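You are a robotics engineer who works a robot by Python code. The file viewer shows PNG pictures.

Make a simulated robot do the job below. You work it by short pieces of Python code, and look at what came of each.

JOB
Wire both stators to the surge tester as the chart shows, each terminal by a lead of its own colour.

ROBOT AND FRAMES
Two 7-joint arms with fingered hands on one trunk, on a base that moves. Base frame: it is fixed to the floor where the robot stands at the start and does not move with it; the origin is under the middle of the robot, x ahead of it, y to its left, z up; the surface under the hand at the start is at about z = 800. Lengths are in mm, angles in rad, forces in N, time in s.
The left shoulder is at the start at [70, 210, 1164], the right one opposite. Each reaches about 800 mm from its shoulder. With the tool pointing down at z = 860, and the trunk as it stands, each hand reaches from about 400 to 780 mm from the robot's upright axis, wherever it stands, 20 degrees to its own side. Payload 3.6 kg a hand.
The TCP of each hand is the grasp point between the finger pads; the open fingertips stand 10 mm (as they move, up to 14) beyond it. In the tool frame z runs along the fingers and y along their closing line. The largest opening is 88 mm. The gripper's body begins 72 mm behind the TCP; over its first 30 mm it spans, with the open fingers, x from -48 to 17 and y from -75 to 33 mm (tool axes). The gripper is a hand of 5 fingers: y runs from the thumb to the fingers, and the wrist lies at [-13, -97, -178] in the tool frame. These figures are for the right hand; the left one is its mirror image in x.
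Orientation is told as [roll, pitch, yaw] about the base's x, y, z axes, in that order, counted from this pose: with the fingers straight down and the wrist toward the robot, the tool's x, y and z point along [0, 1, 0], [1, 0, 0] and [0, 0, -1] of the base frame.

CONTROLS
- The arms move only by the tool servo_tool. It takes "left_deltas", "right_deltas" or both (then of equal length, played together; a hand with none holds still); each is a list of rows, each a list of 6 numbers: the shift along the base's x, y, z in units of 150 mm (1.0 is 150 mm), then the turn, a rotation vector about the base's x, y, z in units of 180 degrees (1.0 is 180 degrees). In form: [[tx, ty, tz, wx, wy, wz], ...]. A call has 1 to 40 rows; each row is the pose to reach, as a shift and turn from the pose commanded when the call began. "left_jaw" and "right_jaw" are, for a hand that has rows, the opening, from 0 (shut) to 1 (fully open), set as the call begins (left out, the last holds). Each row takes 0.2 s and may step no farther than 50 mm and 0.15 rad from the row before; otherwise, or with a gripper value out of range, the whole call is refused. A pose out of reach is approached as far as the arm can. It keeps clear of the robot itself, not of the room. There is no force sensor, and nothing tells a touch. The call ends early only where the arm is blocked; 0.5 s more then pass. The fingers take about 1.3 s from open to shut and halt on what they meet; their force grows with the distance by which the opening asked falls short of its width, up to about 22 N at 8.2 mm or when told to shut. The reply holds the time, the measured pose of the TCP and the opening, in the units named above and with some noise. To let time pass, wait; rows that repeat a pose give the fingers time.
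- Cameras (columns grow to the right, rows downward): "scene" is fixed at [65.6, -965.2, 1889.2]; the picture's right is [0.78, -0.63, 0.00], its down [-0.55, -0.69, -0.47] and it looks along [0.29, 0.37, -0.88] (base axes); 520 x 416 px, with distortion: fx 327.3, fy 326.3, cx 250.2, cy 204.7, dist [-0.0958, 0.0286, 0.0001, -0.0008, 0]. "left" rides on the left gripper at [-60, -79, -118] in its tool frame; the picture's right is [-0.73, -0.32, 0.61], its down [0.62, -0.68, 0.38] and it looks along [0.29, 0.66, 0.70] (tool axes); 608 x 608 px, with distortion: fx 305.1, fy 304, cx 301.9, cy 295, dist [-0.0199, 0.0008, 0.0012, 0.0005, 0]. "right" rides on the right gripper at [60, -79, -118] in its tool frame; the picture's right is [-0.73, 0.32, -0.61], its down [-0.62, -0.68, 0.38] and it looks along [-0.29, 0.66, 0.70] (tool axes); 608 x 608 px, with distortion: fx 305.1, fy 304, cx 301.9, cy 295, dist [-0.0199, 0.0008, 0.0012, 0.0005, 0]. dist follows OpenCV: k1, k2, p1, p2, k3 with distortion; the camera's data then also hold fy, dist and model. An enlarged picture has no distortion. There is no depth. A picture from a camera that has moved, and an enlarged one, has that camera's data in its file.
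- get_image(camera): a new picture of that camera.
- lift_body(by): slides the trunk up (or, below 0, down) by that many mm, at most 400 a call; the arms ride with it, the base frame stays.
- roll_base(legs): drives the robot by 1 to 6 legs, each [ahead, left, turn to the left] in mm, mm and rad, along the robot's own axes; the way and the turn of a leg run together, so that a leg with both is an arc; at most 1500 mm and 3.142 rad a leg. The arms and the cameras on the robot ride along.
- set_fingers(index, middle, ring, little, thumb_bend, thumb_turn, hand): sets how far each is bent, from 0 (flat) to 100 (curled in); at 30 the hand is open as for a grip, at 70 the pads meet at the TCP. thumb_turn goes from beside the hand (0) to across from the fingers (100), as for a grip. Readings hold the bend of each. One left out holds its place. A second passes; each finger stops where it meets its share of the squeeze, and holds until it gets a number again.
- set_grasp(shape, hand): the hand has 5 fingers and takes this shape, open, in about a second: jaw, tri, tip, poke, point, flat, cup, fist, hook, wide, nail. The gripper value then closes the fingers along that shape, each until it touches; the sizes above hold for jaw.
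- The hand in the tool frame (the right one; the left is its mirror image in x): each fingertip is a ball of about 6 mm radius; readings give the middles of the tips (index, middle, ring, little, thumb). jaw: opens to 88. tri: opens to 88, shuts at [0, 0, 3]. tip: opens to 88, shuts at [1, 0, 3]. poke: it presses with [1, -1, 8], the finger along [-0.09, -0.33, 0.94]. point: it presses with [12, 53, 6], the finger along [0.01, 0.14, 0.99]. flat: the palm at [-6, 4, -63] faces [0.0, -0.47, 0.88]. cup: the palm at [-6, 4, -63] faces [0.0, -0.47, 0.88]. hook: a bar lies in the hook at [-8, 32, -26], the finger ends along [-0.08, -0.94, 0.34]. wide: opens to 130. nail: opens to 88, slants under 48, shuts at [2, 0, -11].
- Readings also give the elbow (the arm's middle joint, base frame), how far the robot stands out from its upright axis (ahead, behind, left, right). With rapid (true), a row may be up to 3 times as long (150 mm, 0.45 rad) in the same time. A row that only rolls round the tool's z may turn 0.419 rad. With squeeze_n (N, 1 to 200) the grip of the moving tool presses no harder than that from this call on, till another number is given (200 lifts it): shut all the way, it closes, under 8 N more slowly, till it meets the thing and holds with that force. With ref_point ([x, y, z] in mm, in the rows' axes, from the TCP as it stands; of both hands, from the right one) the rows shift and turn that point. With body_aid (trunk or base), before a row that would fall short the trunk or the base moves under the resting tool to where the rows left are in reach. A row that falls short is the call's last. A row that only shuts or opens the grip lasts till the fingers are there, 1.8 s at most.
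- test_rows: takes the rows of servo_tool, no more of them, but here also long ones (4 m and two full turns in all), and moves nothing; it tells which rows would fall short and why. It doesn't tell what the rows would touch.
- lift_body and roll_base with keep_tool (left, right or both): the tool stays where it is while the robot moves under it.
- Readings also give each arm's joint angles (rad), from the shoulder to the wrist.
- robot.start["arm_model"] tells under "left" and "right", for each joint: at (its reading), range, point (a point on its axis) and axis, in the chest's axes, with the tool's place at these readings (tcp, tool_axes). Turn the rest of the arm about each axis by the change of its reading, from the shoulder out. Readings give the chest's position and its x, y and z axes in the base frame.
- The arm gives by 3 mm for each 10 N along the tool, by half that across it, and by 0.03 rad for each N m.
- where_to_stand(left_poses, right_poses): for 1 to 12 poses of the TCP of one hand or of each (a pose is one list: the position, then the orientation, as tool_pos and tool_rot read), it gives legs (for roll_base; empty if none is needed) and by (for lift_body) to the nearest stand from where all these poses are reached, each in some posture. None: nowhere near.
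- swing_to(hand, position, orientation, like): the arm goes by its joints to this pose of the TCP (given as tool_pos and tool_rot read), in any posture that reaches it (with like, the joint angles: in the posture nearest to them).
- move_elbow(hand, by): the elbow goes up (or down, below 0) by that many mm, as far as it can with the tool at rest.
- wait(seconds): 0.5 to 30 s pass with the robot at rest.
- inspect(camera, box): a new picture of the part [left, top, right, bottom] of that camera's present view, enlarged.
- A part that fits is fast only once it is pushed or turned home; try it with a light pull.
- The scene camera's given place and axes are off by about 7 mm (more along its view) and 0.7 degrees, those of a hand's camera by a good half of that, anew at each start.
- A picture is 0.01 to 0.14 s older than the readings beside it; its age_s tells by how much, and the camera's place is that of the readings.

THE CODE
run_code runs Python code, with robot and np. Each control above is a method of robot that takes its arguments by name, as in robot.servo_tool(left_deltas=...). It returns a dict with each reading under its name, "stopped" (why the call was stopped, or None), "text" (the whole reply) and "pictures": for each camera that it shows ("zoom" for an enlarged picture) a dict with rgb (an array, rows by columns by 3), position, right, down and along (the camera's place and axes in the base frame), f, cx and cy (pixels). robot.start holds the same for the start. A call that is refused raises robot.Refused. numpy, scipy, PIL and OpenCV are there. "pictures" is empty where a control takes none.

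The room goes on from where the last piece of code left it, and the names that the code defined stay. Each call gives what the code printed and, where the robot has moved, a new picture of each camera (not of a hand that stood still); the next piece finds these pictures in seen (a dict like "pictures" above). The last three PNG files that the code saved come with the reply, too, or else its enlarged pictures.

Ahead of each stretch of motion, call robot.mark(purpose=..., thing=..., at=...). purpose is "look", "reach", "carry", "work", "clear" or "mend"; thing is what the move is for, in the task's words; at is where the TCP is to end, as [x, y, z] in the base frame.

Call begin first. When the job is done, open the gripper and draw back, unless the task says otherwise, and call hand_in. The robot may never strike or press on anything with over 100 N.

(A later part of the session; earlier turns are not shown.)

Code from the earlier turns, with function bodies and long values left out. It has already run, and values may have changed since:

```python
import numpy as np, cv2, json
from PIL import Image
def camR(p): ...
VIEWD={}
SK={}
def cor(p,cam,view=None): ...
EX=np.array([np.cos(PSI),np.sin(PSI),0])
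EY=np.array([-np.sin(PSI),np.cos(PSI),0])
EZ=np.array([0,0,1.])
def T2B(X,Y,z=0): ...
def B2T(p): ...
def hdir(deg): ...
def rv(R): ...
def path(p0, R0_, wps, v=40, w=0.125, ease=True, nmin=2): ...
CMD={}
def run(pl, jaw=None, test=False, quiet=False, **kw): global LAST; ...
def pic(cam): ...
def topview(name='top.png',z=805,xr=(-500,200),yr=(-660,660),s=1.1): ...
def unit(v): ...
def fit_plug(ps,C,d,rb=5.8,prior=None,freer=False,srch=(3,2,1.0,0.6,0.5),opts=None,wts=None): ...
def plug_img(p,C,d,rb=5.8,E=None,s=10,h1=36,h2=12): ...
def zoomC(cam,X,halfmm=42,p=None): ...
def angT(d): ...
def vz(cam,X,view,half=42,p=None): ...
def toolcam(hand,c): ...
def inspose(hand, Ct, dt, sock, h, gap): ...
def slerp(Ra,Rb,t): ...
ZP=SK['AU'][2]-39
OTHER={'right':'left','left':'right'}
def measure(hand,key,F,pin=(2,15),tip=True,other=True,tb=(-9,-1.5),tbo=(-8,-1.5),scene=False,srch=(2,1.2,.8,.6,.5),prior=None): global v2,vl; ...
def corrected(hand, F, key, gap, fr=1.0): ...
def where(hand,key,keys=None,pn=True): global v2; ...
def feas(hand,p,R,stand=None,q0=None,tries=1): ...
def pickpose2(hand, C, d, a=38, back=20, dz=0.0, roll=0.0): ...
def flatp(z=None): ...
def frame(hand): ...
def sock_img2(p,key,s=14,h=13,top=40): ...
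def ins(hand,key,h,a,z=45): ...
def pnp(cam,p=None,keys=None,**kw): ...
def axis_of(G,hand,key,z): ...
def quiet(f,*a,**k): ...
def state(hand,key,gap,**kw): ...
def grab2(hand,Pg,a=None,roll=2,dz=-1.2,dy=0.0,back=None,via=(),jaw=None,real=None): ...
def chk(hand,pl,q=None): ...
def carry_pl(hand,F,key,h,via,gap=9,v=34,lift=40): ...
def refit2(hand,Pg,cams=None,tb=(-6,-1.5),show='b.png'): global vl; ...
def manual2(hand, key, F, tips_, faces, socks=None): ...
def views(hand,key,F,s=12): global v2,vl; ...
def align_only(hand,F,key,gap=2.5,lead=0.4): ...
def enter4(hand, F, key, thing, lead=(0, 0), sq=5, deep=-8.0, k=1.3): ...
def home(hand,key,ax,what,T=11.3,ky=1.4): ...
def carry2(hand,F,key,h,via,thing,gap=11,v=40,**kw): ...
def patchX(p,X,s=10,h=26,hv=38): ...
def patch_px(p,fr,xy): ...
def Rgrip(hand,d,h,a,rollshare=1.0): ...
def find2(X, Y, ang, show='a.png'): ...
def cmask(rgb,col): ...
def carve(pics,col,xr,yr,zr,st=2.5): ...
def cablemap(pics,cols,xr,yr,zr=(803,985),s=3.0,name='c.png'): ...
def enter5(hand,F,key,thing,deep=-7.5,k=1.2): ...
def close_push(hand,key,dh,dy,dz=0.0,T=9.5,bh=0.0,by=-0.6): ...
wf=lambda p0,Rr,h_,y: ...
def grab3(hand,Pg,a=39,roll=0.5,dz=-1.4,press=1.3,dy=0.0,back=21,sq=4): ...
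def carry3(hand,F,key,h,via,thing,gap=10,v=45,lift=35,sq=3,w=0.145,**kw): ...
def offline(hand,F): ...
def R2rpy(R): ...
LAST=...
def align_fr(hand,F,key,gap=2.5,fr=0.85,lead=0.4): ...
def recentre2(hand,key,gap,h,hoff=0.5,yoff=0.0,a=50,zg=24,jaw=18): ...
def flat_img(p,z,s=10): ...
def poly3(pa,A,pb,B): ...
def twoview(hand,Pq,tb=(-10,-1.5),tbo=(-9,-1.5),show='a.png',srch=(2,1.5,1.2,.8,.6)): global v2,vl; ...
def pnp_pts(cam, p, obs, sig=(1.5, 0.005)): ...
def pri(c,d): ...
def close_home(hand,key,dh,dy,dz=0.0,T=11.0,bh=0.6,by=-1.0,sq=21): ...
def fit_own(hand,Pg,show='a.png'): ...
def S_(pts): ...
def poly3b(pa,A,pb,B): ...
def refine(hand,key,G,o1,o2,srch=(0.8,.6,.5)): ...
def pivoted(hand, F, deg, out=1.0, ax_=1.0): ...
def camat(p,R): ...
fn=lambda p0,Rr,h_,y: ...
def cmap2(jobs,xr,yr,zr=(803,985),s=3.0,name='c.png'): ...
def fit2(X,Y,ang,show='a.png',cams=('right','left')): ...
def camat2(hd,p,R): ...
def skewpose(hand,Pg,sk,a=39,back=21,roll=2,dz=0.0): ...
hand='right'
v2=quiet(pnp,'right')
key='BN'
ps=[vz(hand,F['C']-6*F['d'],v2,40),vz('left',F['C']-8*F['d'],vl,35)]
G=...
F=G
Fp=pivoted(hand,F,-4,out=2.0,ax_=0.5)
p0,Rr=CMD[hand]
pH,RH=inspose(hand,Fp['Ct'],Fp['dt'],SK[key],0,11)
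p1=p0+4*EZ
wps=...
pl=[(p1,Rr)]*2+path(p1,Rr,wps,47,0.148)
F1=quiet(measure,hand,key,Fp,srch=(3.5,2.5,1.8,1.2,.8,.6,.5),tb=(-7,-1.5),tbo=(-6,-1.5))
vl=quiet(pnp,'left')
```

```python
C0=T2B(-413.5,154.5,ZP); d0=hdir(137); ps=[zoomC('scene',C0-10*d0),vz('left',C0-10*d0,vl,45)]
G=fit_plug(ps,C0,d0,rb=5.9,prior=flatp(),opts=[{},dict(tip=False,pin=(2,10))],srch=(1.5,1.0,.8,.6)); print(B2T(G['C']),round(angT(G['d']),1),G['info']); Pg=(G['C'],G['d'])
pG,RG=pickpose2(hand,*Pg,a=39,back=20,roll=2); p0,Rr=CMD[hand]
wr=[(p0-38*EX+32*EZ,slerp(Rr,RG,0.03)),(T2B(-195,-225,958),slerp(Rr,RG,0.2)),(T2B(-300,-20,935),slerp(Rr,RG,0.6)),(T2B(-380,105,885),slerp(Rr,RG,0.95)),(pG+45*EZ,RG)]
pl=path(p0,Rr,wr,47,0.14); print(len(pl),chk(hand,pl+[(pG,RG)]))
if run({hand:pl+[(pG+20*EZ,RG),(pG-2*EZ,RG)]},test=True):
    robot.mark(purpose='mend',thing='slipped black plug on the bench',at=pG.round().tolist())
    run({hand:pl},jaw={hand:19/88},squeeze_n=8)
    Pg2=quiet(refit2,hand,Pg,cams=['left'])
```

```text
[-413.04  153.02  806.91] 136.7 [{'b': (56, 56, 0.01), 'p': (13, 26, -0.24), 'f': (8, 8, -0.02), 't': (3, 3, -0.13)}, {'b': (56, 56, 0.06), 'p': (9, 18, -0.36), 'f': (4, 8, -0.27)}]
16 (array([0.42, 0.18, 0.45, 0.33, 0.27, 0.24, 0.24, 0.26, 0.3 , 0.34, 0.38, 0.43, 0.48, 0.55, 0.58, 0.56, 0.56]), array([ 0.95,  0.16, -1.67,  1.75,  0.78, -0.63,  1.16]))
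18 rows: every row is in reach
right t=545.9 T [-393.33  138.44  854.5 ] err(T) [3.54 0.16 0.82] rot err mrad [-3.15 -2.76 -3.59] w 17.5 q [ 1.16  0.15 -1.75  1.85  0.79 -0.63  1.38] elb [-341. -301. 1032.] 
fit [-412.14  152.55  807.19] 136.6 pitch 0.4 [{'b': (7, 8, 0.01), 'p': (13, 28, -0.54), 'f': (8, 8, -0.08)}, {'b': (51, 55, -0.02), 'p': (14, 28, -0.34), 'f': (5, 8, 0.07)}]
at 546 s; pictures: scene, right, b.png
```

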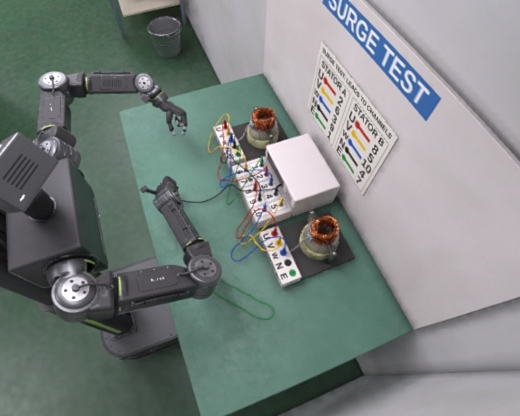

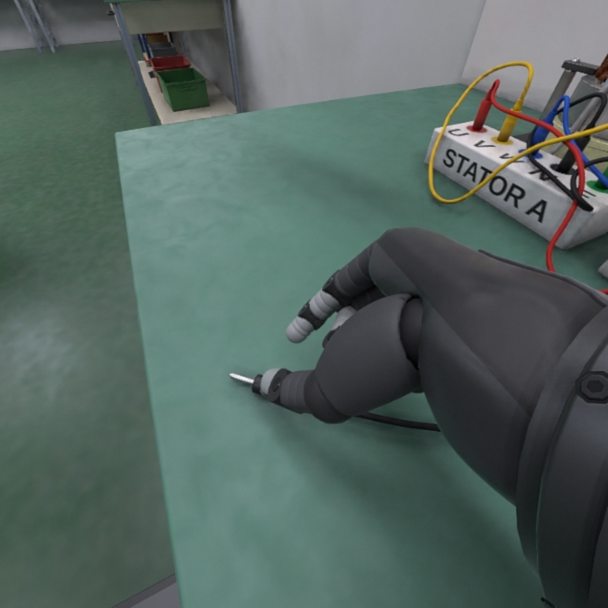

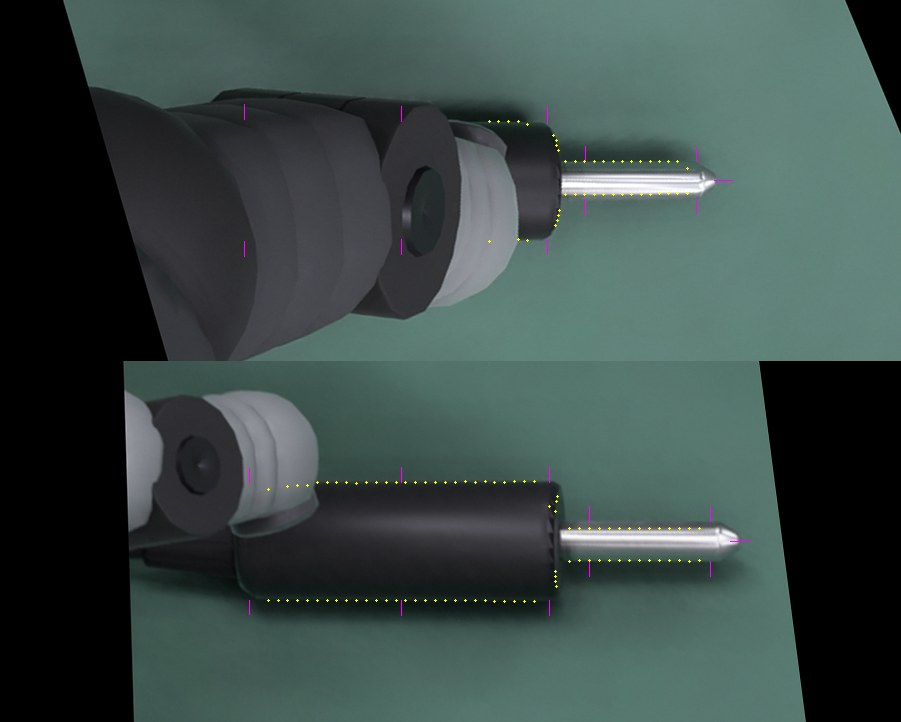

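```python
Pg2=(Pg2[0]*[1,1,0]+ZP*EZ,unit(Pg2[1]*[1,1,0]))
pG,RG=pickpose2(hand,*Pg2,a=38,back=19,roll=2.5,dz=-1.0); p0,Rr=CMD[hand]
pl=path(p0,Rr,[(pG+14*EZ,RG)],v=24,w=0.12,ease=False)+[(pG+5*EZ,RG),(pG,RG)]
run({hand:pl})
def gripchk(hand,Pq,show='a.png',flat=True,tb=(-12,-1.5),tbo=(-14,-1.5)):
    global v2,vl
    v2=quiet(pnp,hand); p=pic(hand); pt,Rt=toolcam(hand,cor(p,hand,v2))
    ps=[vz(hand,Pq[0]-6*Pq[1],v2,40),vz(OTHER[hand],Pq[0]-8*Pq[1],vl,35)]
    G=fit_plug(ps,*Pq,rb=5.9,opts=[dict(tb=tb,tip=False,pin=None),dict(tb=tbo,tip=False,pin=None)],prior=(lambda c,dd:np.array([dd[2]/0.02])) if flat else None,srch=(2.5,1.5,1.0,.7,.5))
    G.update(Ct=Rt.T@(G['C']-pt),dt=Rt.T@G['d'],pt=pt,Rt=Rt); n=unit(np.cross(EZ,G['d'])); u=np.cross(G['d'],n)
    print(B2T(G['C']),round(angT(G['d']),1),'pitch %.1f'%np.degrees(G['d'][2]),G['info'],'in hand',G['Ct'],G['dt'])
    for i,nm in ((0,'index'),(4,'thumb')):
        t=pt+Rt@np.array(LAST[hand+'_fingertips'][i])-G['C']; print('  ',nm,LAST[hand+'_fingertips'][i],'back %.1f side %.1f above %.1f'%(-t@G['d'],t@n,t@u))
    offline(hand,G)
    Image.fromarray(np.vstack([plug_img(q,G['C'],G['d'],5.9,E,h1=45,h2=18) for q,E in zip(ps,G['E'])])).save(show); return G
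G=gripchk(hand,Pg2)
```

```text
right t=547.0 T [-396.83  139.2   810.7 ] err(T) [-0.1   0.69  2.92] rot err mrad [  5.38 -10.31  -2.77] w 18.3 q [ 1.07  0.13 -1.79  1.76  0.71 -0.58  1.34] elb [-355. -295. 1009.] 

[-412.17  152.21  806.87] 137.2 pitch 0.2 [{'b': (22, 22, 0.06), 'f': (8, 8, -0.06)}, {'b': (26, 26, 0.03), 'f': (2, 8, 0.3)}] in hand [13.96  0.04 15.95] [ 0.79 -0.01  0.61]
   index [0.1, 14.8, 3.6] back 18.7 side -14.6 above 0.8
   thumb [0.5, -16.3, 3.3] back 18.2 side 16.4 above 2.3
  grip 18.7 behind the face, off the line 1.9
at 547 s; pictures: scene, right, a.png
```

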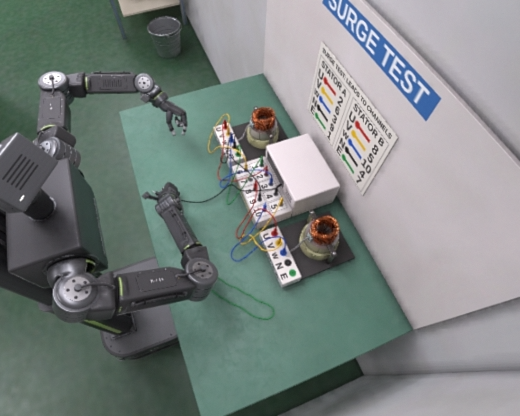

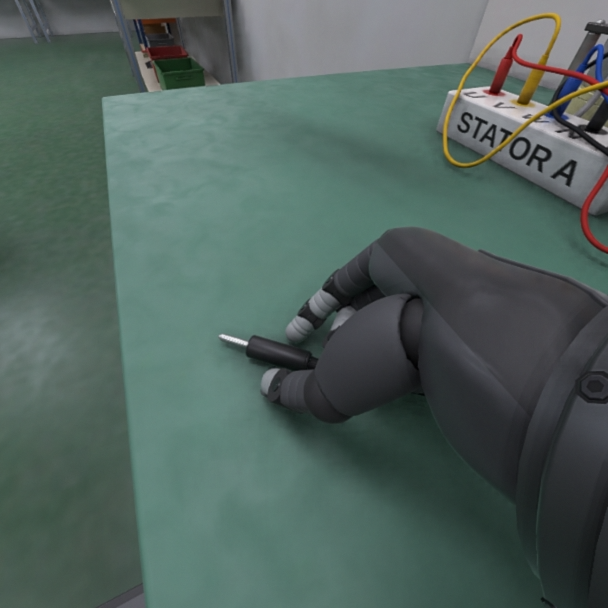

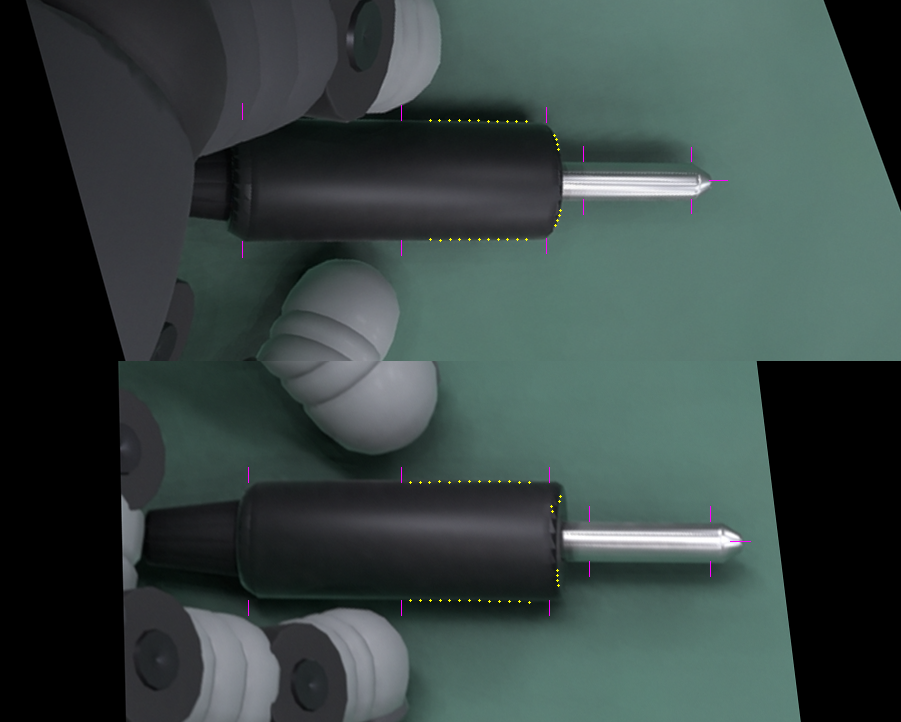

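```python
p0,Rr=CMD[hand]
run({hand:[(p0-0.3*EZ,Rr)]*3},jaw={hand:0},squeeze_n=4.5)
G=gripchk(hand,(G['C'],G['d']),show='b.png')
if LAST[hand+'_fingertips'][0][1]-LAST[hand+'_fingertips'][4][1]<20.8:
    robot.mark(purpose='carry',thing='black plug from channel 4 to stator B terminal N',at=pH.round().tolist())
    run({hand:[(p0+z*EZ,Rr) for z in (4,10,18,26)]})
    F=gripchk(hand,(G['C']+22*EZ,G['d']),flat=False)
```

```text
right t=548.5 T [-395.    138.74  810.6 ] err(T) [1.73 0.23 3.12] rot err mrad [  8.09 -11.12  -4.85] w 4.5 q [ 1.07  0.13 -1.79  1.76  0.71 -0.58  1.34] elb [-355. -296. 1007.] 

[-410.47  153.68  806.26] 138.1 pitch 0.2 [{'b': (21, 22, 0.07), 'f': (8, 8, -0.03)}, {'b': (22, 25, 0.07), 'f': (3, 8, 0.64)}] in hand [14.13  2.15 16.71] [ 0.79 -0.02  0.61]
   index [1.4, 11.5, 4.2] back 18.0 side -9.0 above 1.8
   thumb [0.8, -7.7, 3.1] back 18.6 side 10.2 above 2.9
  grip 19.3 behind the face, off the line 2.3
right t=549.9 T [-396.82  137.53  832.5 ] err(T) [-0.08 -0.99 -1.28] rot err mrad [-0.61 -5.61 -4.65] w 4.4 q [ 1.12  0.13 -1.78  1.81  0.74 -0.62  1.38] elb [-345. -300. 1023.] 

[-412.38  153.2   827.97] 137.4 pitch -0.3 [{'b': (22, 22, 0.03), 'f': (8, 8, 0.0)}, {'b': (25, 26, -0.0), 'f': (5, 8, 0.09)}] in hand [12.91  1.62 17.45] [ 0.79 -0.01  0.62]
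   index [0.1, 10.4, 4.7] back 18.1 side -8.6 above 1.7
   thumb [0.4, -9.1, 3.0] back 18.6 side 10.8 above 4.0
  grip 18.8 behind the face, off the line 3.5
at 550 s; pictures: scene, right, b.png, a.png
```

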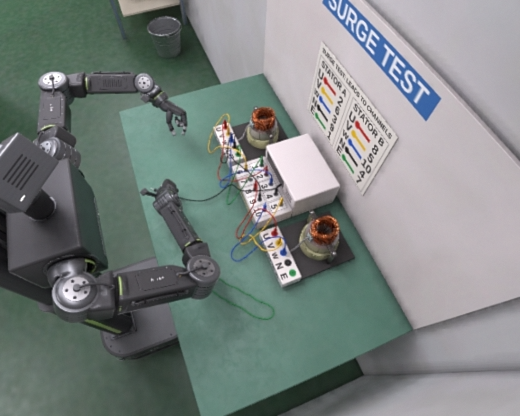

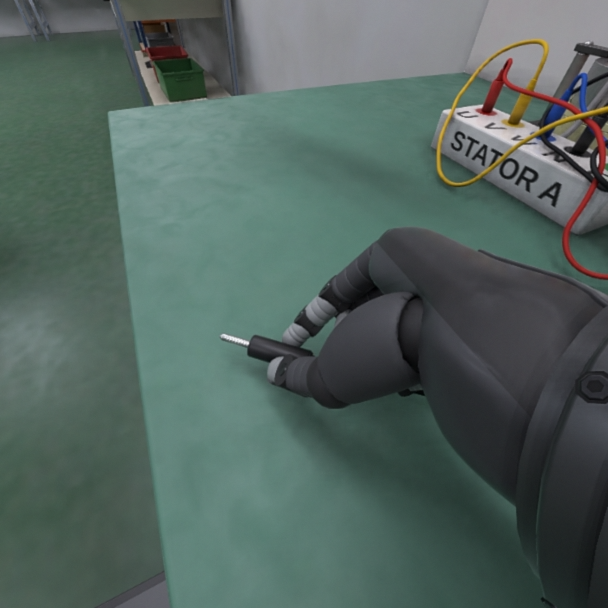

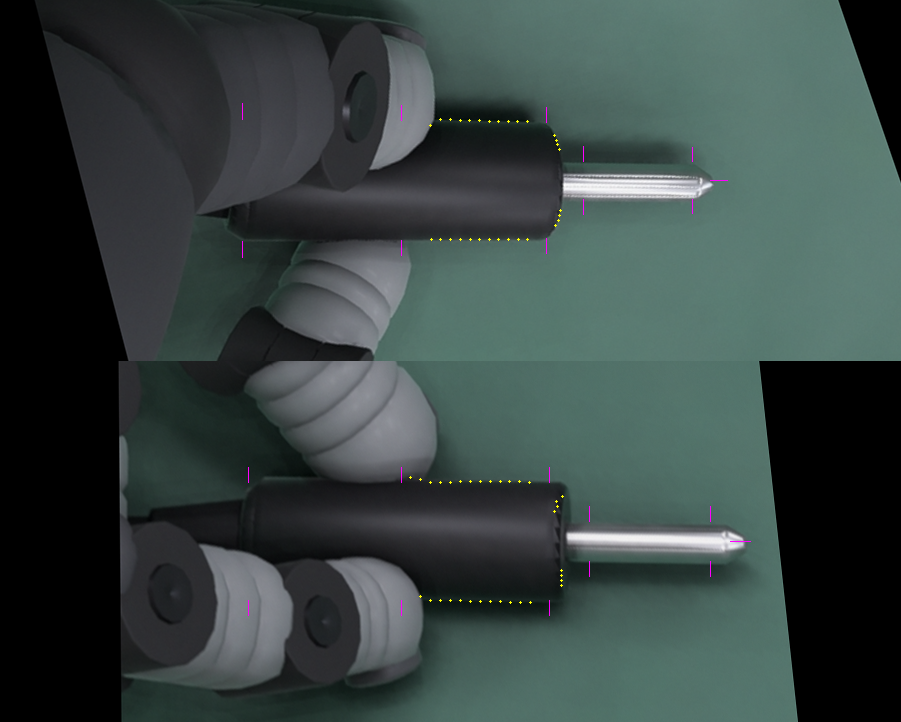

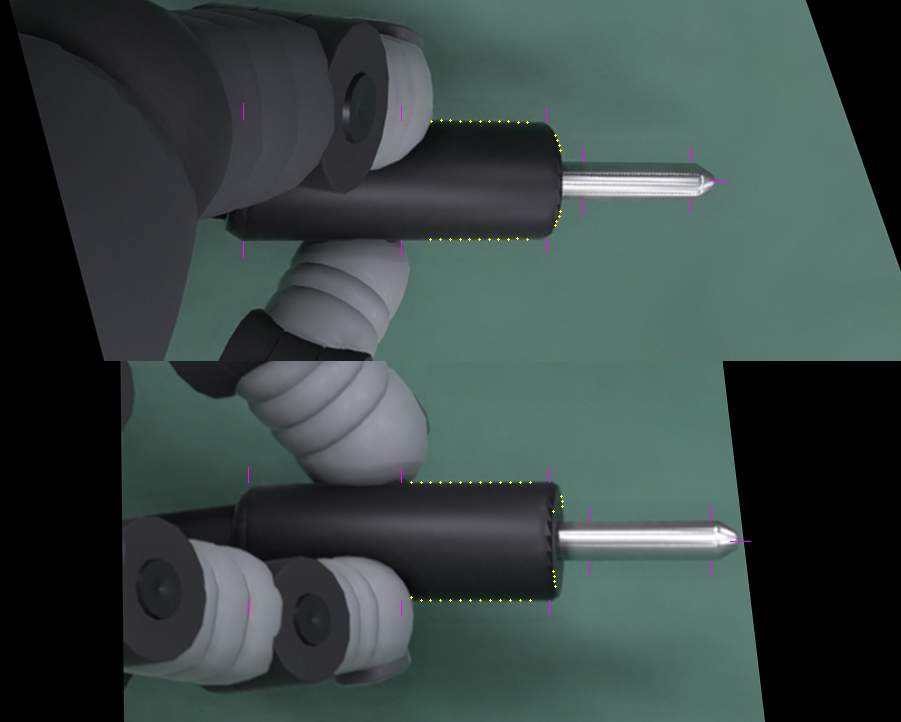

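```python
Fp=pivoted(hand,F,-3,out=0.0,ax_=1.0)
p0,Rr=CMD[hand]; pH,RH=inspose(hand,Fp['Ct'],Fp['dt'],SK[key],7,11); print(B2T(pH),np.degrees(np.linalg.norm(rv(RH@Rr.T))))
wps=[(T2B(-375,100,868),slerp(Rr,RH,0.15)),(T2B(-295,-25,925),slerp(Rr,RH,0.48)),(T2B(-195,-220,955),slerp(Rr,RH,0.86)),(pH-36*EX+4*EY+30*EZ,RH),(pH,RH)]
pl=path(p0,Rr,wps,42,0.14); print(len(pl),chk(hand,pl)[0])
if run({hand:pl},test=True):
    run({hand:pl}); print(LAST[hand+'_fingertips'][0],LAST[hand+'_fingertips'][4])
    F1=quiet(measure,hand,key,Fp,srch=(3.5,2.5,1.8,1.2,.8,.6,.5),tb=(-7,-1.5),tbo=(-6,-1.5)); offline(hand,F1)
```

```text
[ -68.29 -303.58  896.75] 103.71960060773826
18 [0.56 0.59 0.52 0.45 0.4  0.35 0.31 0.27 0.25 0.24 0.26 0.3  0.37 0.49 0.64 0.81 0.88 0.84]
18 rows: every row is in reach
right t=554.1 T [ -68.9  -304.56  895.8 ] err(T) [-0.6  -0.99 -0.95] rot err mrad [-3.28 -1.21  8.01] w 4.4 q [ 1.73  0.92 -2.31  1.54  0.47  0.32 -0.11] elb [-418. -515. 1172.] 
[0.9, 9.7, 3.7] [1.3, -9.0, 3.2]
in hand [14.73 -0.1  15.68] a 30.0 skew -3.8 [{'b': (12, 12, 0.04), 'p': (25, 28, 0.03), 'f': (7, 8, 0.02), 't': (0, 3, 0.37)}, {'b': (5, 10, -0.16), 'p': (25, 27, 0.04), 'f': (8, 8, -0.07), 't': (1, 3, 0.9)}]
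TIP-SOCKET X -4.72 Y -5.24 z 10.51 | lean X -4.6 Y -4.6 deg | face gap 28.39
  grip 18.8 behind the face, off the line 3.8
at 554 s; pictures: scene, right, a.png
```

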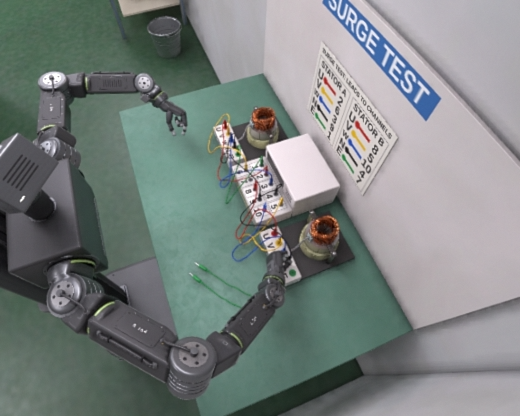

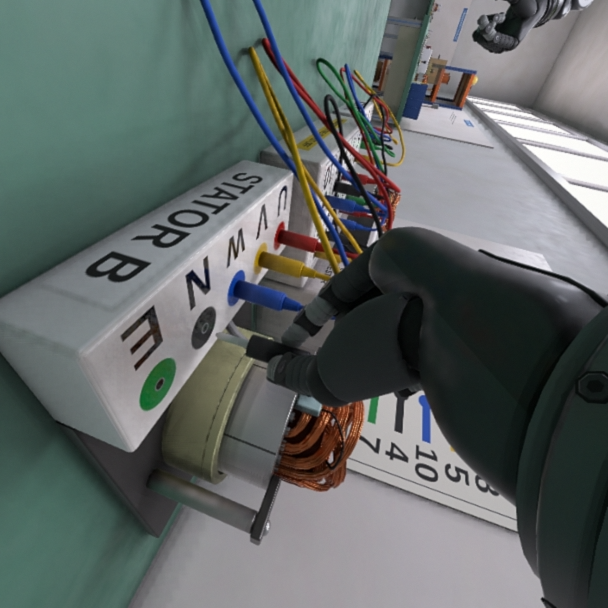

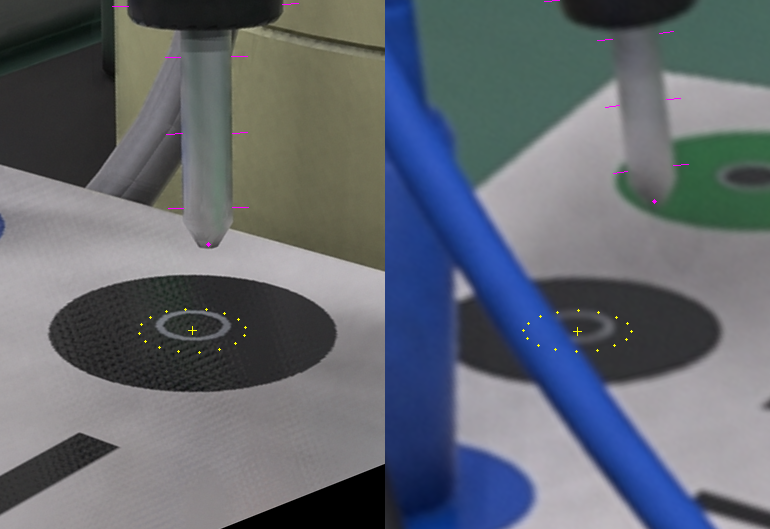

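```python
robot.mark(purpose='work',thing='black plug into stator B terminal N',at=corrected(hand,F1,key,-18)[0].round().tolist())
align_fr(hand,F1,key,gap=3.2,fr=0.7,lead=0.2); print(LAST[hand+'_fingertips'][0],LAST[hand+'_fingertips'][4])
F2=quiet(measure,hand,key,F1,tb=(-7,-1.5),tbo=(-6,-1.5)); offline(hand,F2)
```

```text
right t=555.1 T [ -65.58 -301.81  887.4 ] err(T) [ 0.07 -1.42 -1.82] rot err mrad [ 1.38  3.21 11.62] w 4.3 q [ 1.59  0.95 -2.17  1.51  0.51  0.35 -0.22] elb [-426. -523. 1147.] 
[0.9, 9.7, 3.7] [0.4, -9.2, 2.9]
in hand [14.53 -0.39 15.73] a 29.9 skew -4.9 [{'b': (12, 12, 0.04), 'p': (26, 28, 0.03), 'f': (8, 8, 0.0), 't': (0, 3, 0.3)}, {'b': (10, 10, -0.2), 'p': (23, 24, 0.02), 'f': (8, 8, -0.03), 't': (0, 3, -0.57)}]
TIP-SOCKET X 0.52 Y -0.78 z 3.19 | lean X -1.7 Y -2.4 deg | face gap 21.17
  grip 18.6 behind the face, off the line 3.9
at 555 s; pictures: scene, right, a.png
```

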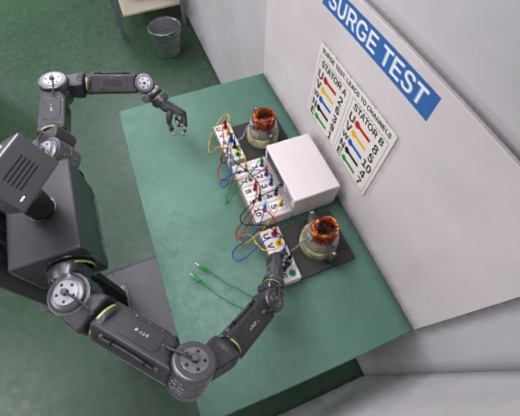

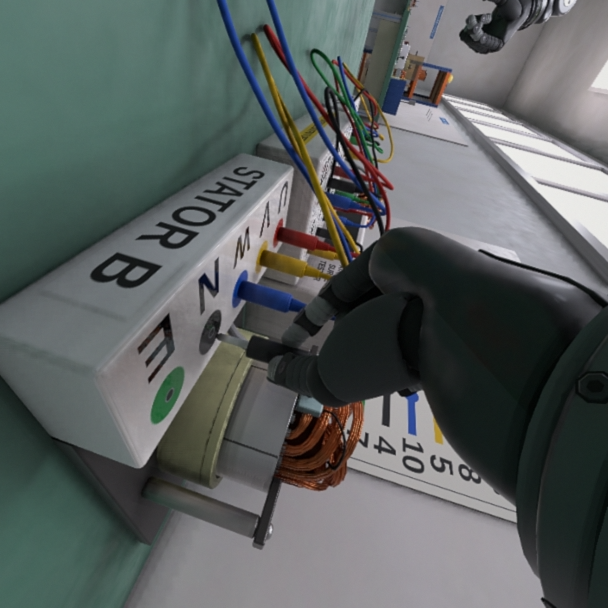

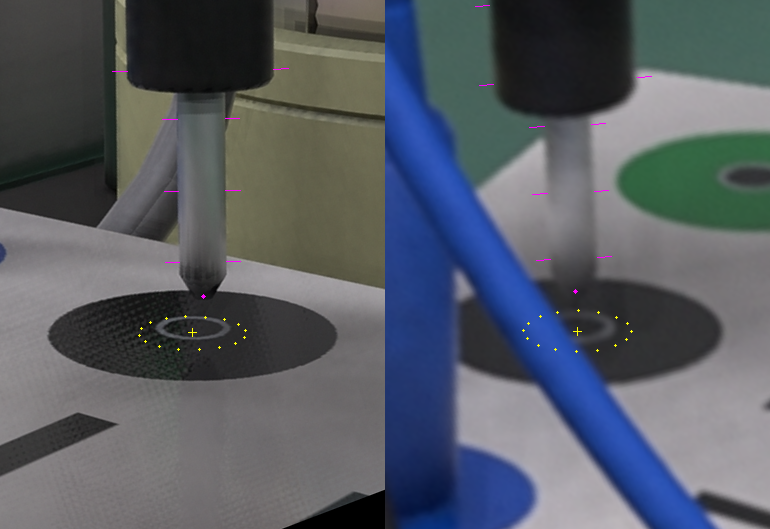

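```python
quiet(enter5,hand,F2,key,'black plug into stator B terminal N',deep=-8.3,k=1.25)
m,ax,gap=state(hand,key,12)
```

```text
right t=556.0 T [ -69.01 -302.92  877.3 ] err(T) [-1.59 -1.91 -0.21] rot err mrad [-1.87 -0.1  10.09] w 4.4 q [ 1.48  0.97 -2.07  1.48  0.55  0.38 -0.31] elb [-428. -526. 1129.] 
right792 [] mean off None
pinch rel socket h -3.9 y -2.2 z 28.1 gap [ 1.3   1.45  1.6  -0.35  1.35  1.6 ] [0.9, 9.7, 3.7] [-1.0, -8.3, 2.5]
right793 [] mean off None
left794 ['BE', '10', '5'] mean off [0.66 0.43 0.  ]
  pnp shift T [-0.49 -0.52 -0.11] rot [-1.17  1.61  0.92] res 0.02
gap 12.1, top leans h -0.8 y -0.9 deg [{'b': (6, 12, 0.21), 'p': (8, 16, -0.04), 'f': (1, 8, 0.8)}, {'b': (9, 12, -0.19), 'p': (12, 15, 0.03), 'f': (8, 8, -0.0)}]
axis at the pinch h -0.3 y -0.4
left795 ['BE', '10', '5'] mean off [0.66 0.44 0.  ]
  pnp shift T [-0.49 -0.52 -0.12] rot [-1.17  1.58  0.9 ] res 0.02
at 556 s; pictures: scene, right, a.png
```

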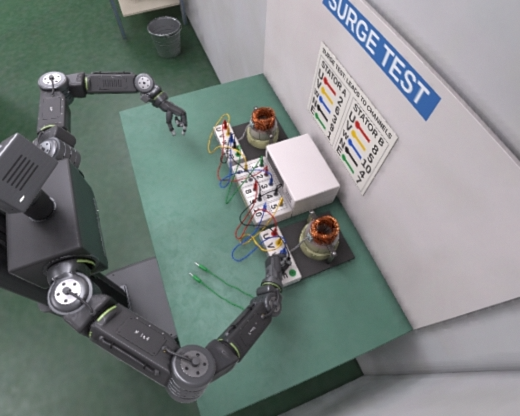

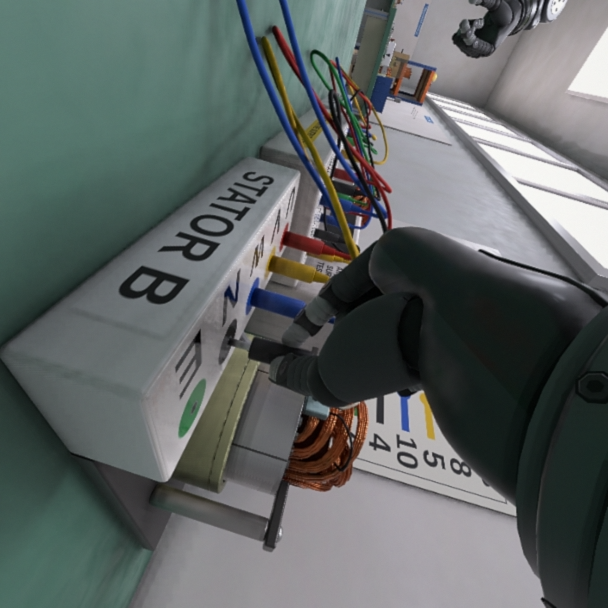

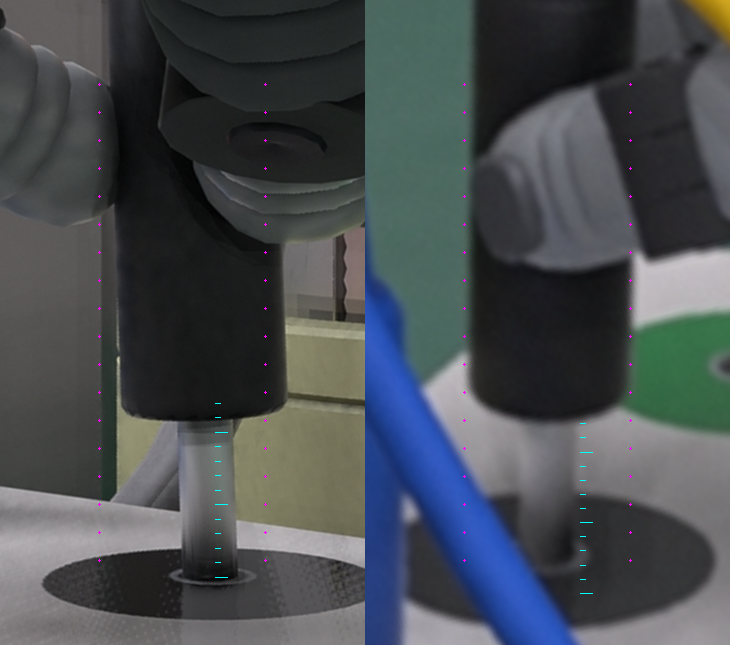

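```python
ks=[k for k in VIEWD if str(k).startswith('right')][-6:]; print({k:np.round(VIEWD[k]*[1,1,1,1e3,1e3,1e3],1) for k in ks})
v2=[k for k in ks if np.abs(VIEWD[k]).sum()>0][-1]
m=where(hand,key,pn=False); Image.fromarray(sock_img2(vz(hand,SK[key]+17*EZ,v2,30),key)).save('a.png')
```

```text
{'right786': array([-0.5, -0.5, -0. ,  2.3, -1.4, -1.6]), 'right787': array([-0.7,  0.2, -0.3, -0.1, -1.8, -1.2]), 'right788': array([ 0. , -0.1,  0.2, -0. , -0.5, -0.3]), 'right790': array([ 0.3,  0.3,  0.6, -0.4, -0.1, -0.8]), 'right792': array([0., 0., 0., 0., 0., 0.]), 'right793': array([0., 0., 0., 0., 0., 0.])}
pinch rel socket h -3.2 y -2.0 z 28.5 gap [1.75 1.95 2.1  0.1  0.1  2.1 ] [0.9, 9.7, 3.7] [-1.0, -8.3, 2.5]
at 556 s; pictures: a.png
```

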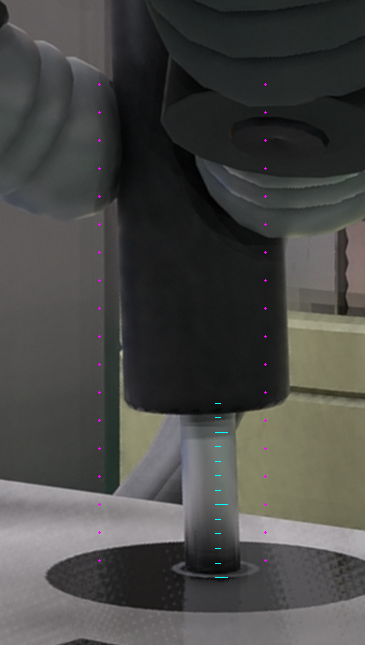

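```python
def shiftview(hand,key,view,dx_px,dy_px,s=14):
    p=pic(hand); c=cor(p,hand,view); v=unit(SK[key]-c['position']); r=unit(np.cross(v,EZ)); up=np.cross(r,v)
    dp=-r*dx_px/s+up*dy_px/s; nv='man%d'%len(VIEWD); VIEWD[nv]=VIEWD[view]+np.r_[camR(p).T@dp,0,0,0]; return nv
v2=shiftview(hand,key,v2,213-182.5,574-560)
m=where(hand,key,pn=False); Image.fromarray(sock_img2(vz(hand,SK[key]+17*EZ,v2,30),key)).save('b.png')
print(feas(hand,*ins(hand,key,7,45,37))[:3])
```

```text
pinch rel socket h -4.2 y 0.0 z 29.4 gap [3.   3.15 3.25 3.3  3.15 3.  ] [0.9, 9.7, 3.7] [-1.0, -8.3, 2.5]
(array([ 1.49,  0.92, -1.91,  1.41, -0.54,  0.44,  0.88]), np.float64(1.4708885675593803e-13), np.float64(0.658625380483236))
at 556 s; pictures: b.png
```

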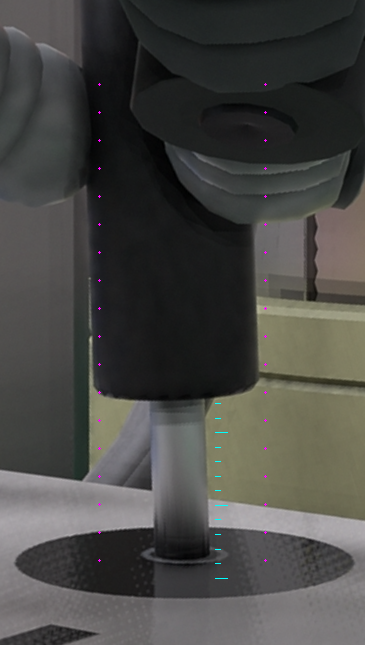

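```python
quiet(recentre2,hand,key,12.1,9,hoff=0.2,yoff=0.3,a=44,zg=24.5,jaw=17)
m,ax,gap=quiet(state,hand,key,12.1)
```

```text
right t=558.8 T [ -63.55 -301.26  883.2 ] err(T) [-0.92 -1.31 -1.96] rot err mrad [-2.71  1.39  4.93] w 14.4 q [ 1.8   0.79 -2.44  1.42  0.34  0.43  0.2 ] elb [-394. -494. 1188.] 
pinch rel socket h -0.4 y -0.5 z 34.8 gap [7.4  7.75 2.7  2.5  7.7  7.35] [-0.6, 15.5, 3.4] [0.5, -15.3, 3.2]
gap 12.3, top leans h 1.2 y 2.7 deg [{'b': (26, 26, 0.03), 'p': (13, 16, 0.02), 'f': (8, 8, 0.03)}, {'b': (21, 26, -0.17), 'p': (9, 14, 0.16), 'f': (8, 8, -0.03)}]
axis at the pinch h 1.0 y 1.9
at 559 s; pictures: scene, right, a.png
```

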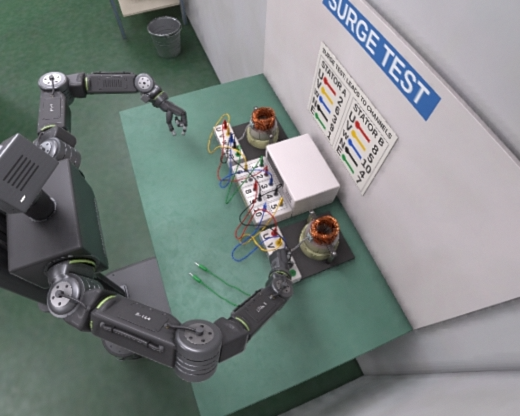

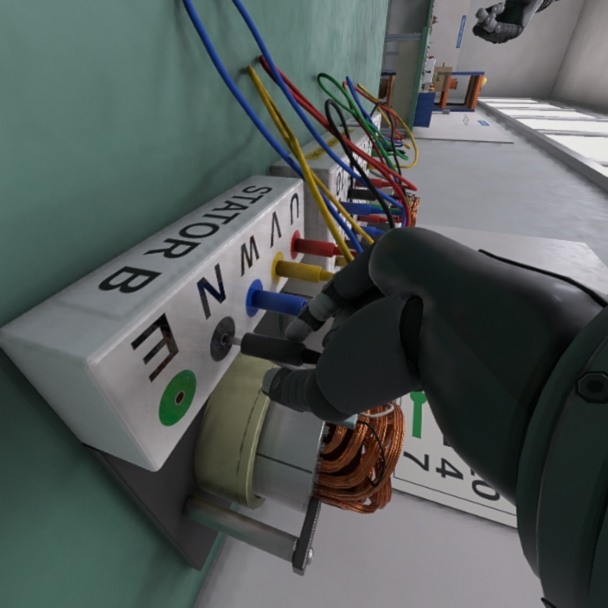

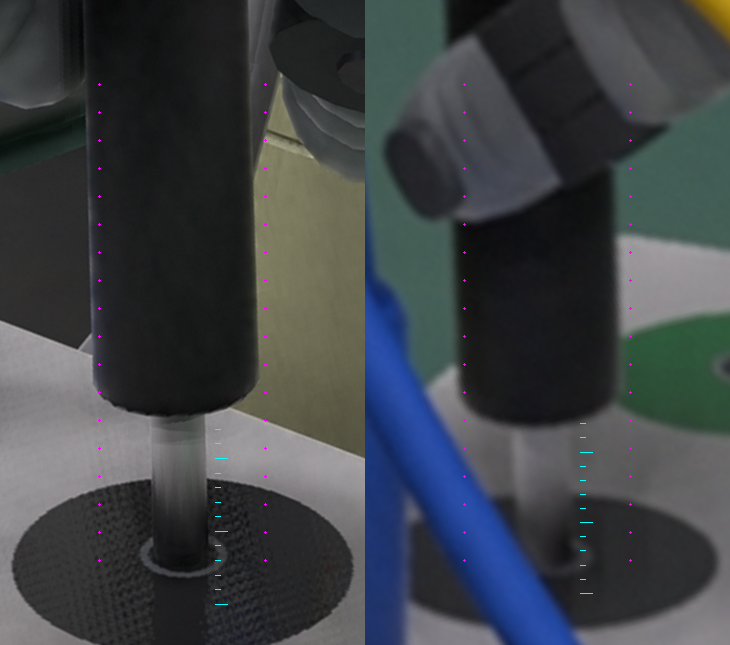

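```python
robot.mark(purpose='work',thing='black plug in terminal B-N',at=(CMD[hand][0]-11.5*EZ).round().tolist())
r_=close_push(hand,key,1.4,0.7,0,T=11.5,bh=0,by=-0.5)
```

```text
right t=560.7 T [ -62.99 -299.09  876.4 ] err(T) [-1.71  0.46  2.74] rot err mrad [ 2.57 -3.51  5.92] w 4.6 q [ 1.73  0.81 -2.36  1.4   0.24  0.42  0.26] elb [-394. -495. 1176.] 
pinch rel socket h 0.5 y 1.5 z 28.0 gap [6.75 7.1  7.4  7.4  7.1  6.75] [0.5, 8.2, 3.8] [-1.3, -9.1, 1.9]
gap 6.4, top leans h 3.8 y 1.7 deg [{'b': (24, 24, 0.02), 'f': (6, 8, 0.12)}, {'b': (14, 24, -0.22), 'f': (4, 8, -0.09)}]
axis at the pinch h 2.2 y 0.9
at 561 s; pictures: scene, right, a.png
```

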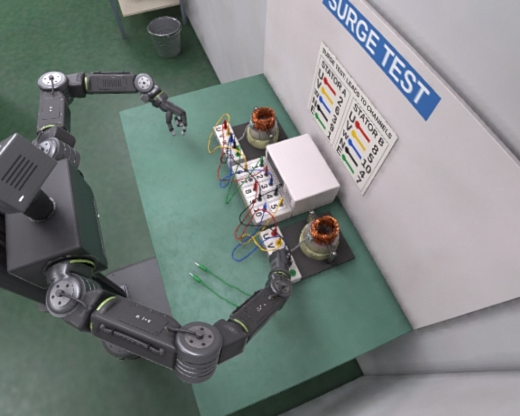

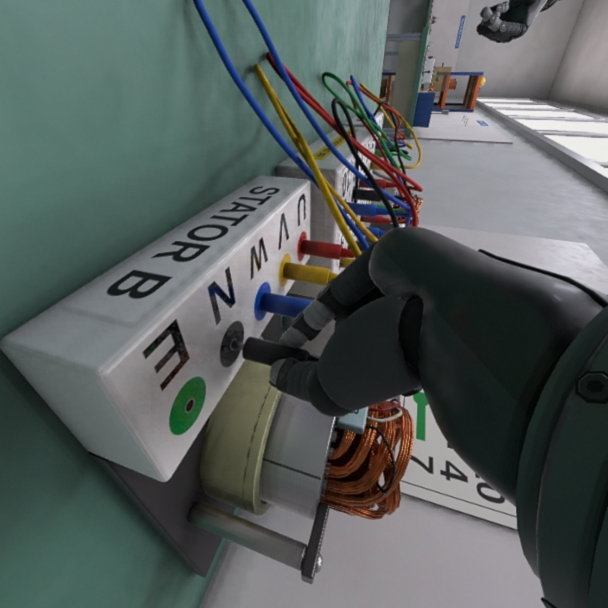

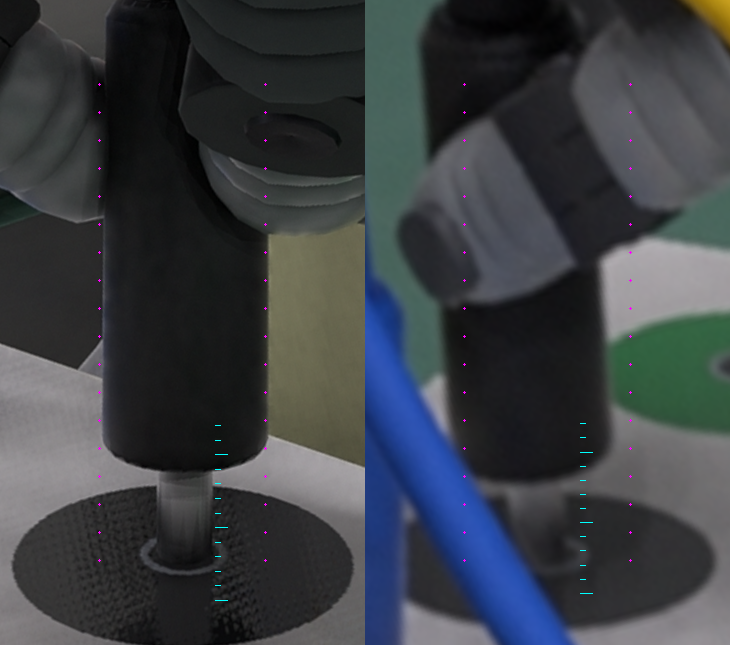

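```python
p0,Rr=CMD[hand]; h_,y=frame(hand)
quiet(run,{hand:[(p0+f*(-11*EZ-0.6*y+0.3*h_),Rr) for f in (.34,.69,1)]},squeeze_n=21)
r_=quiet(state,hand,key,1)
```

```text
right t=561.7 T [ -64.49 -299.99  869.8 ] err(T) [-3.59  0.11  7.14] rot err mrad [ 0.8  -8.29  7.91] w 4.1 q [ 1.68  0.83 -2.29  1.38  0.17  0.41  0.29] elb [-396. -499. 1161.] 
pinch rel socket h -2.0 y 1.5 z 20.8 gap [6.2  6.35 0.4  6.15 6.1  6.1 ] [1.6, 7.2, 2.3] [-6.1, -9.3, 2.5]
gap -1.6, top leans h 4.0 y 1.5 deg [{'b': (12, 17, -0.05), 'f': (4, 8, -0.22)}, {'b': (8, 16, 0.02), 'f': (4, 6, 0.14)}]
axis at the pinch h 2.0 y 0.7
at 562 s; pictures: scene, right, a.png
```

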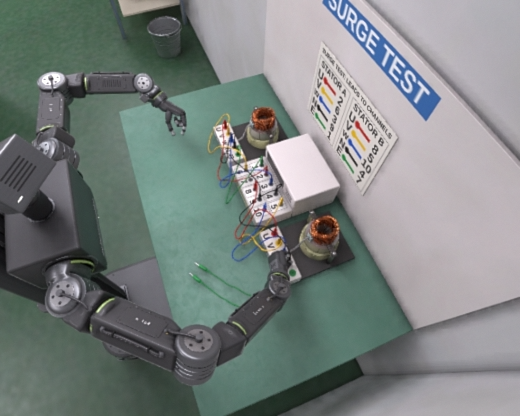

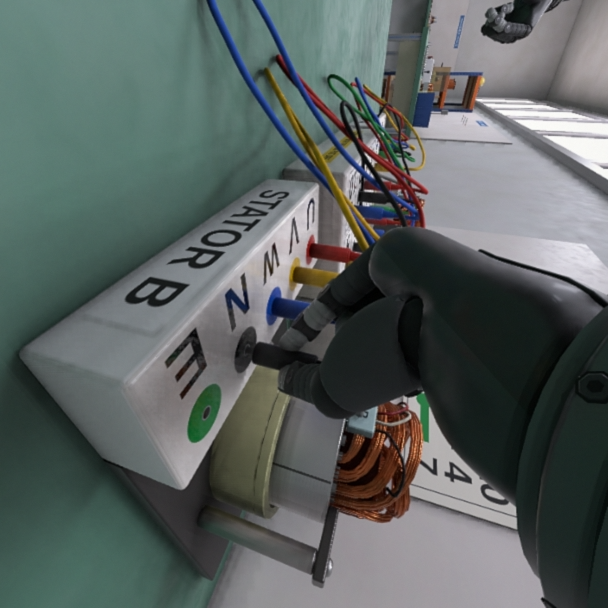

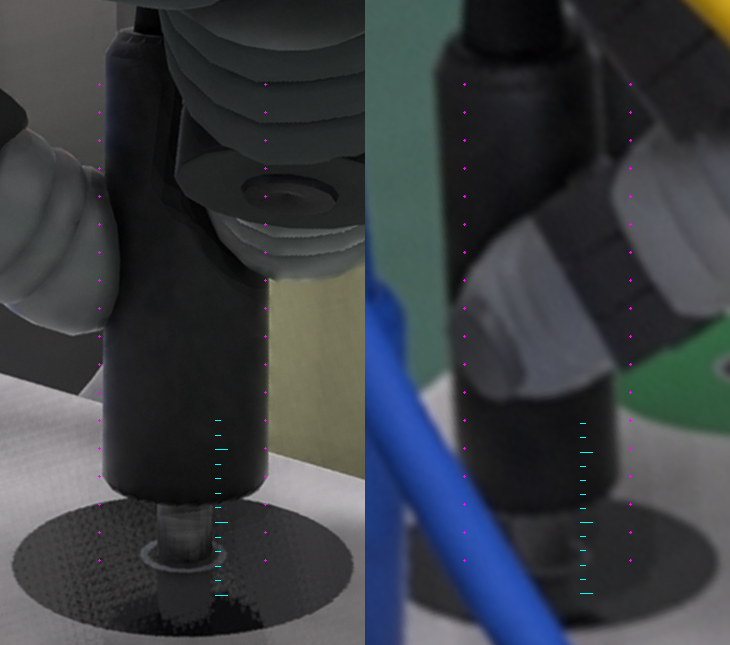

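```python
robot.mark(purpose='mend',thing='black plug in terminal B-N',at=(SK[key]+29*EZ).round().tolist())
p0,Rr=CMD[hand]; h_,y=frame(hand)
# unload first (command back to where the hand really is), opening on the way
pn=p0+(7.1-2+7.5)*EZ+0.0*h_
quiet(run,{hand:[(p0+6*EZ,Rr),(pn,Rr),(pn,Rr)]},jaw={hand:17/88})
r_=quiet(state,hand,key,4)
```

```text
right t=563.2 T [ -60.92 -300.31  872.3 ] err(T) [-0.02 -0.21 -2.96] rot err mrad [0.25 0.91 5.94] w 16.7 q [ 1.71  0.82 -2.32  1.4   0.16  0.42  0.32] elb [-396. -498. 1169.] 
pinch rel socket h 1.6 y -0.6 z 25.5 gap [6.   6.05 5.9  5.9  5.9  5.95] [-0.2, 15.0, 4.1] [-0.7, -14.8, 3.5]
gap 5.7, top leans h 1.4 y 0.4 deg [{'b': (24, 24, 0.01), 'f': (8, 8, 0.01)}, {'b': (12, 23, -0.17), 'f': (8, 8, -0.03)}]
axis at the pinch h 0.7 y 0.1
at 563 s; pictures: scene, right, a.png
```

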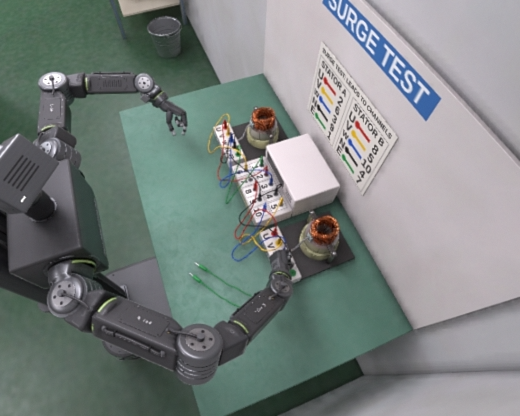

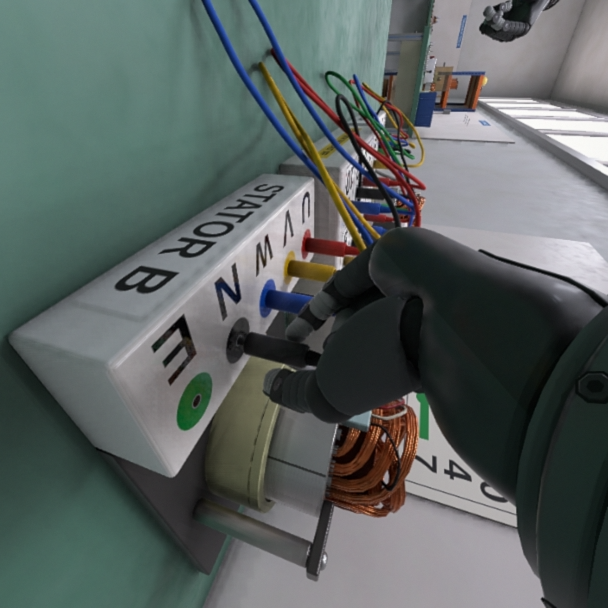

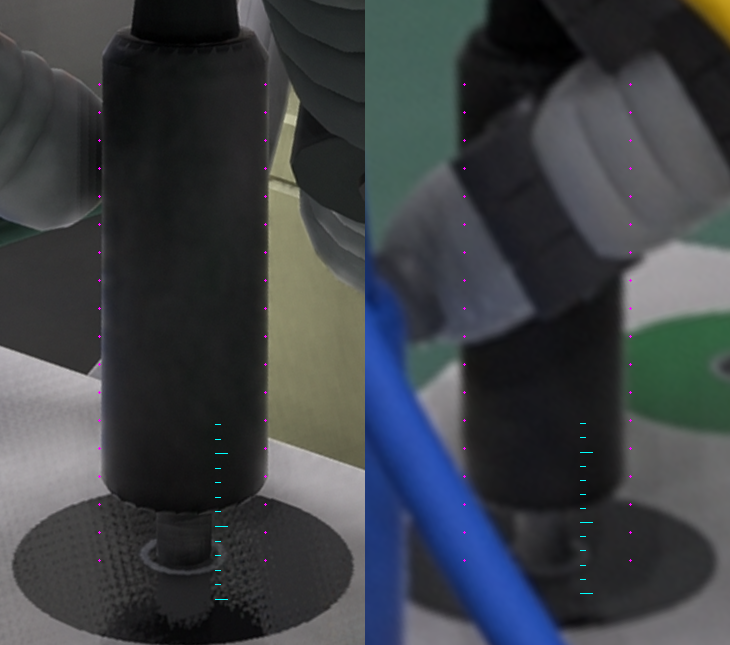

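```python
robot.mark(purpose='work',thing='black plug in terminal B-N',at=(SK[key]+22*EZ).round().tolist())
r_=close_home(hand,key,0.0,0.5,3.0,T=15.0,bh=2.0,by=-0.8)
```

```text
right t=565.4 T [ -55.84 -298.78  868.2 ] err(T) [3.03 1.32 4.94] rot err mrad [ 0.93 -7.3   1.91] w 5.2 q [ 1.67  0.81 -2.29  1.35  0.17  0.43  0.3 ] elb [-393. -493. 1163.] 
pinch rel socket h 7.0 y -0.5 z 19.4 gap [4.5  4.65 4.6  5.2  5.15 5.45] [1.5, 5.6, 3.6] [-4.3, -4.6, -0.1]
gap -0.6, top leans h -1.5 y 1.6 deg [{'b': (11, 16, 0.01), 'f': (3, 8, 0.17)}, {'b': (8, 14, -0.1), 'f': (2, 7, 0.08)}]
axis at the pinch h -0.7 y 0.7
at 565 s; pictures: scene, right, a.png
```

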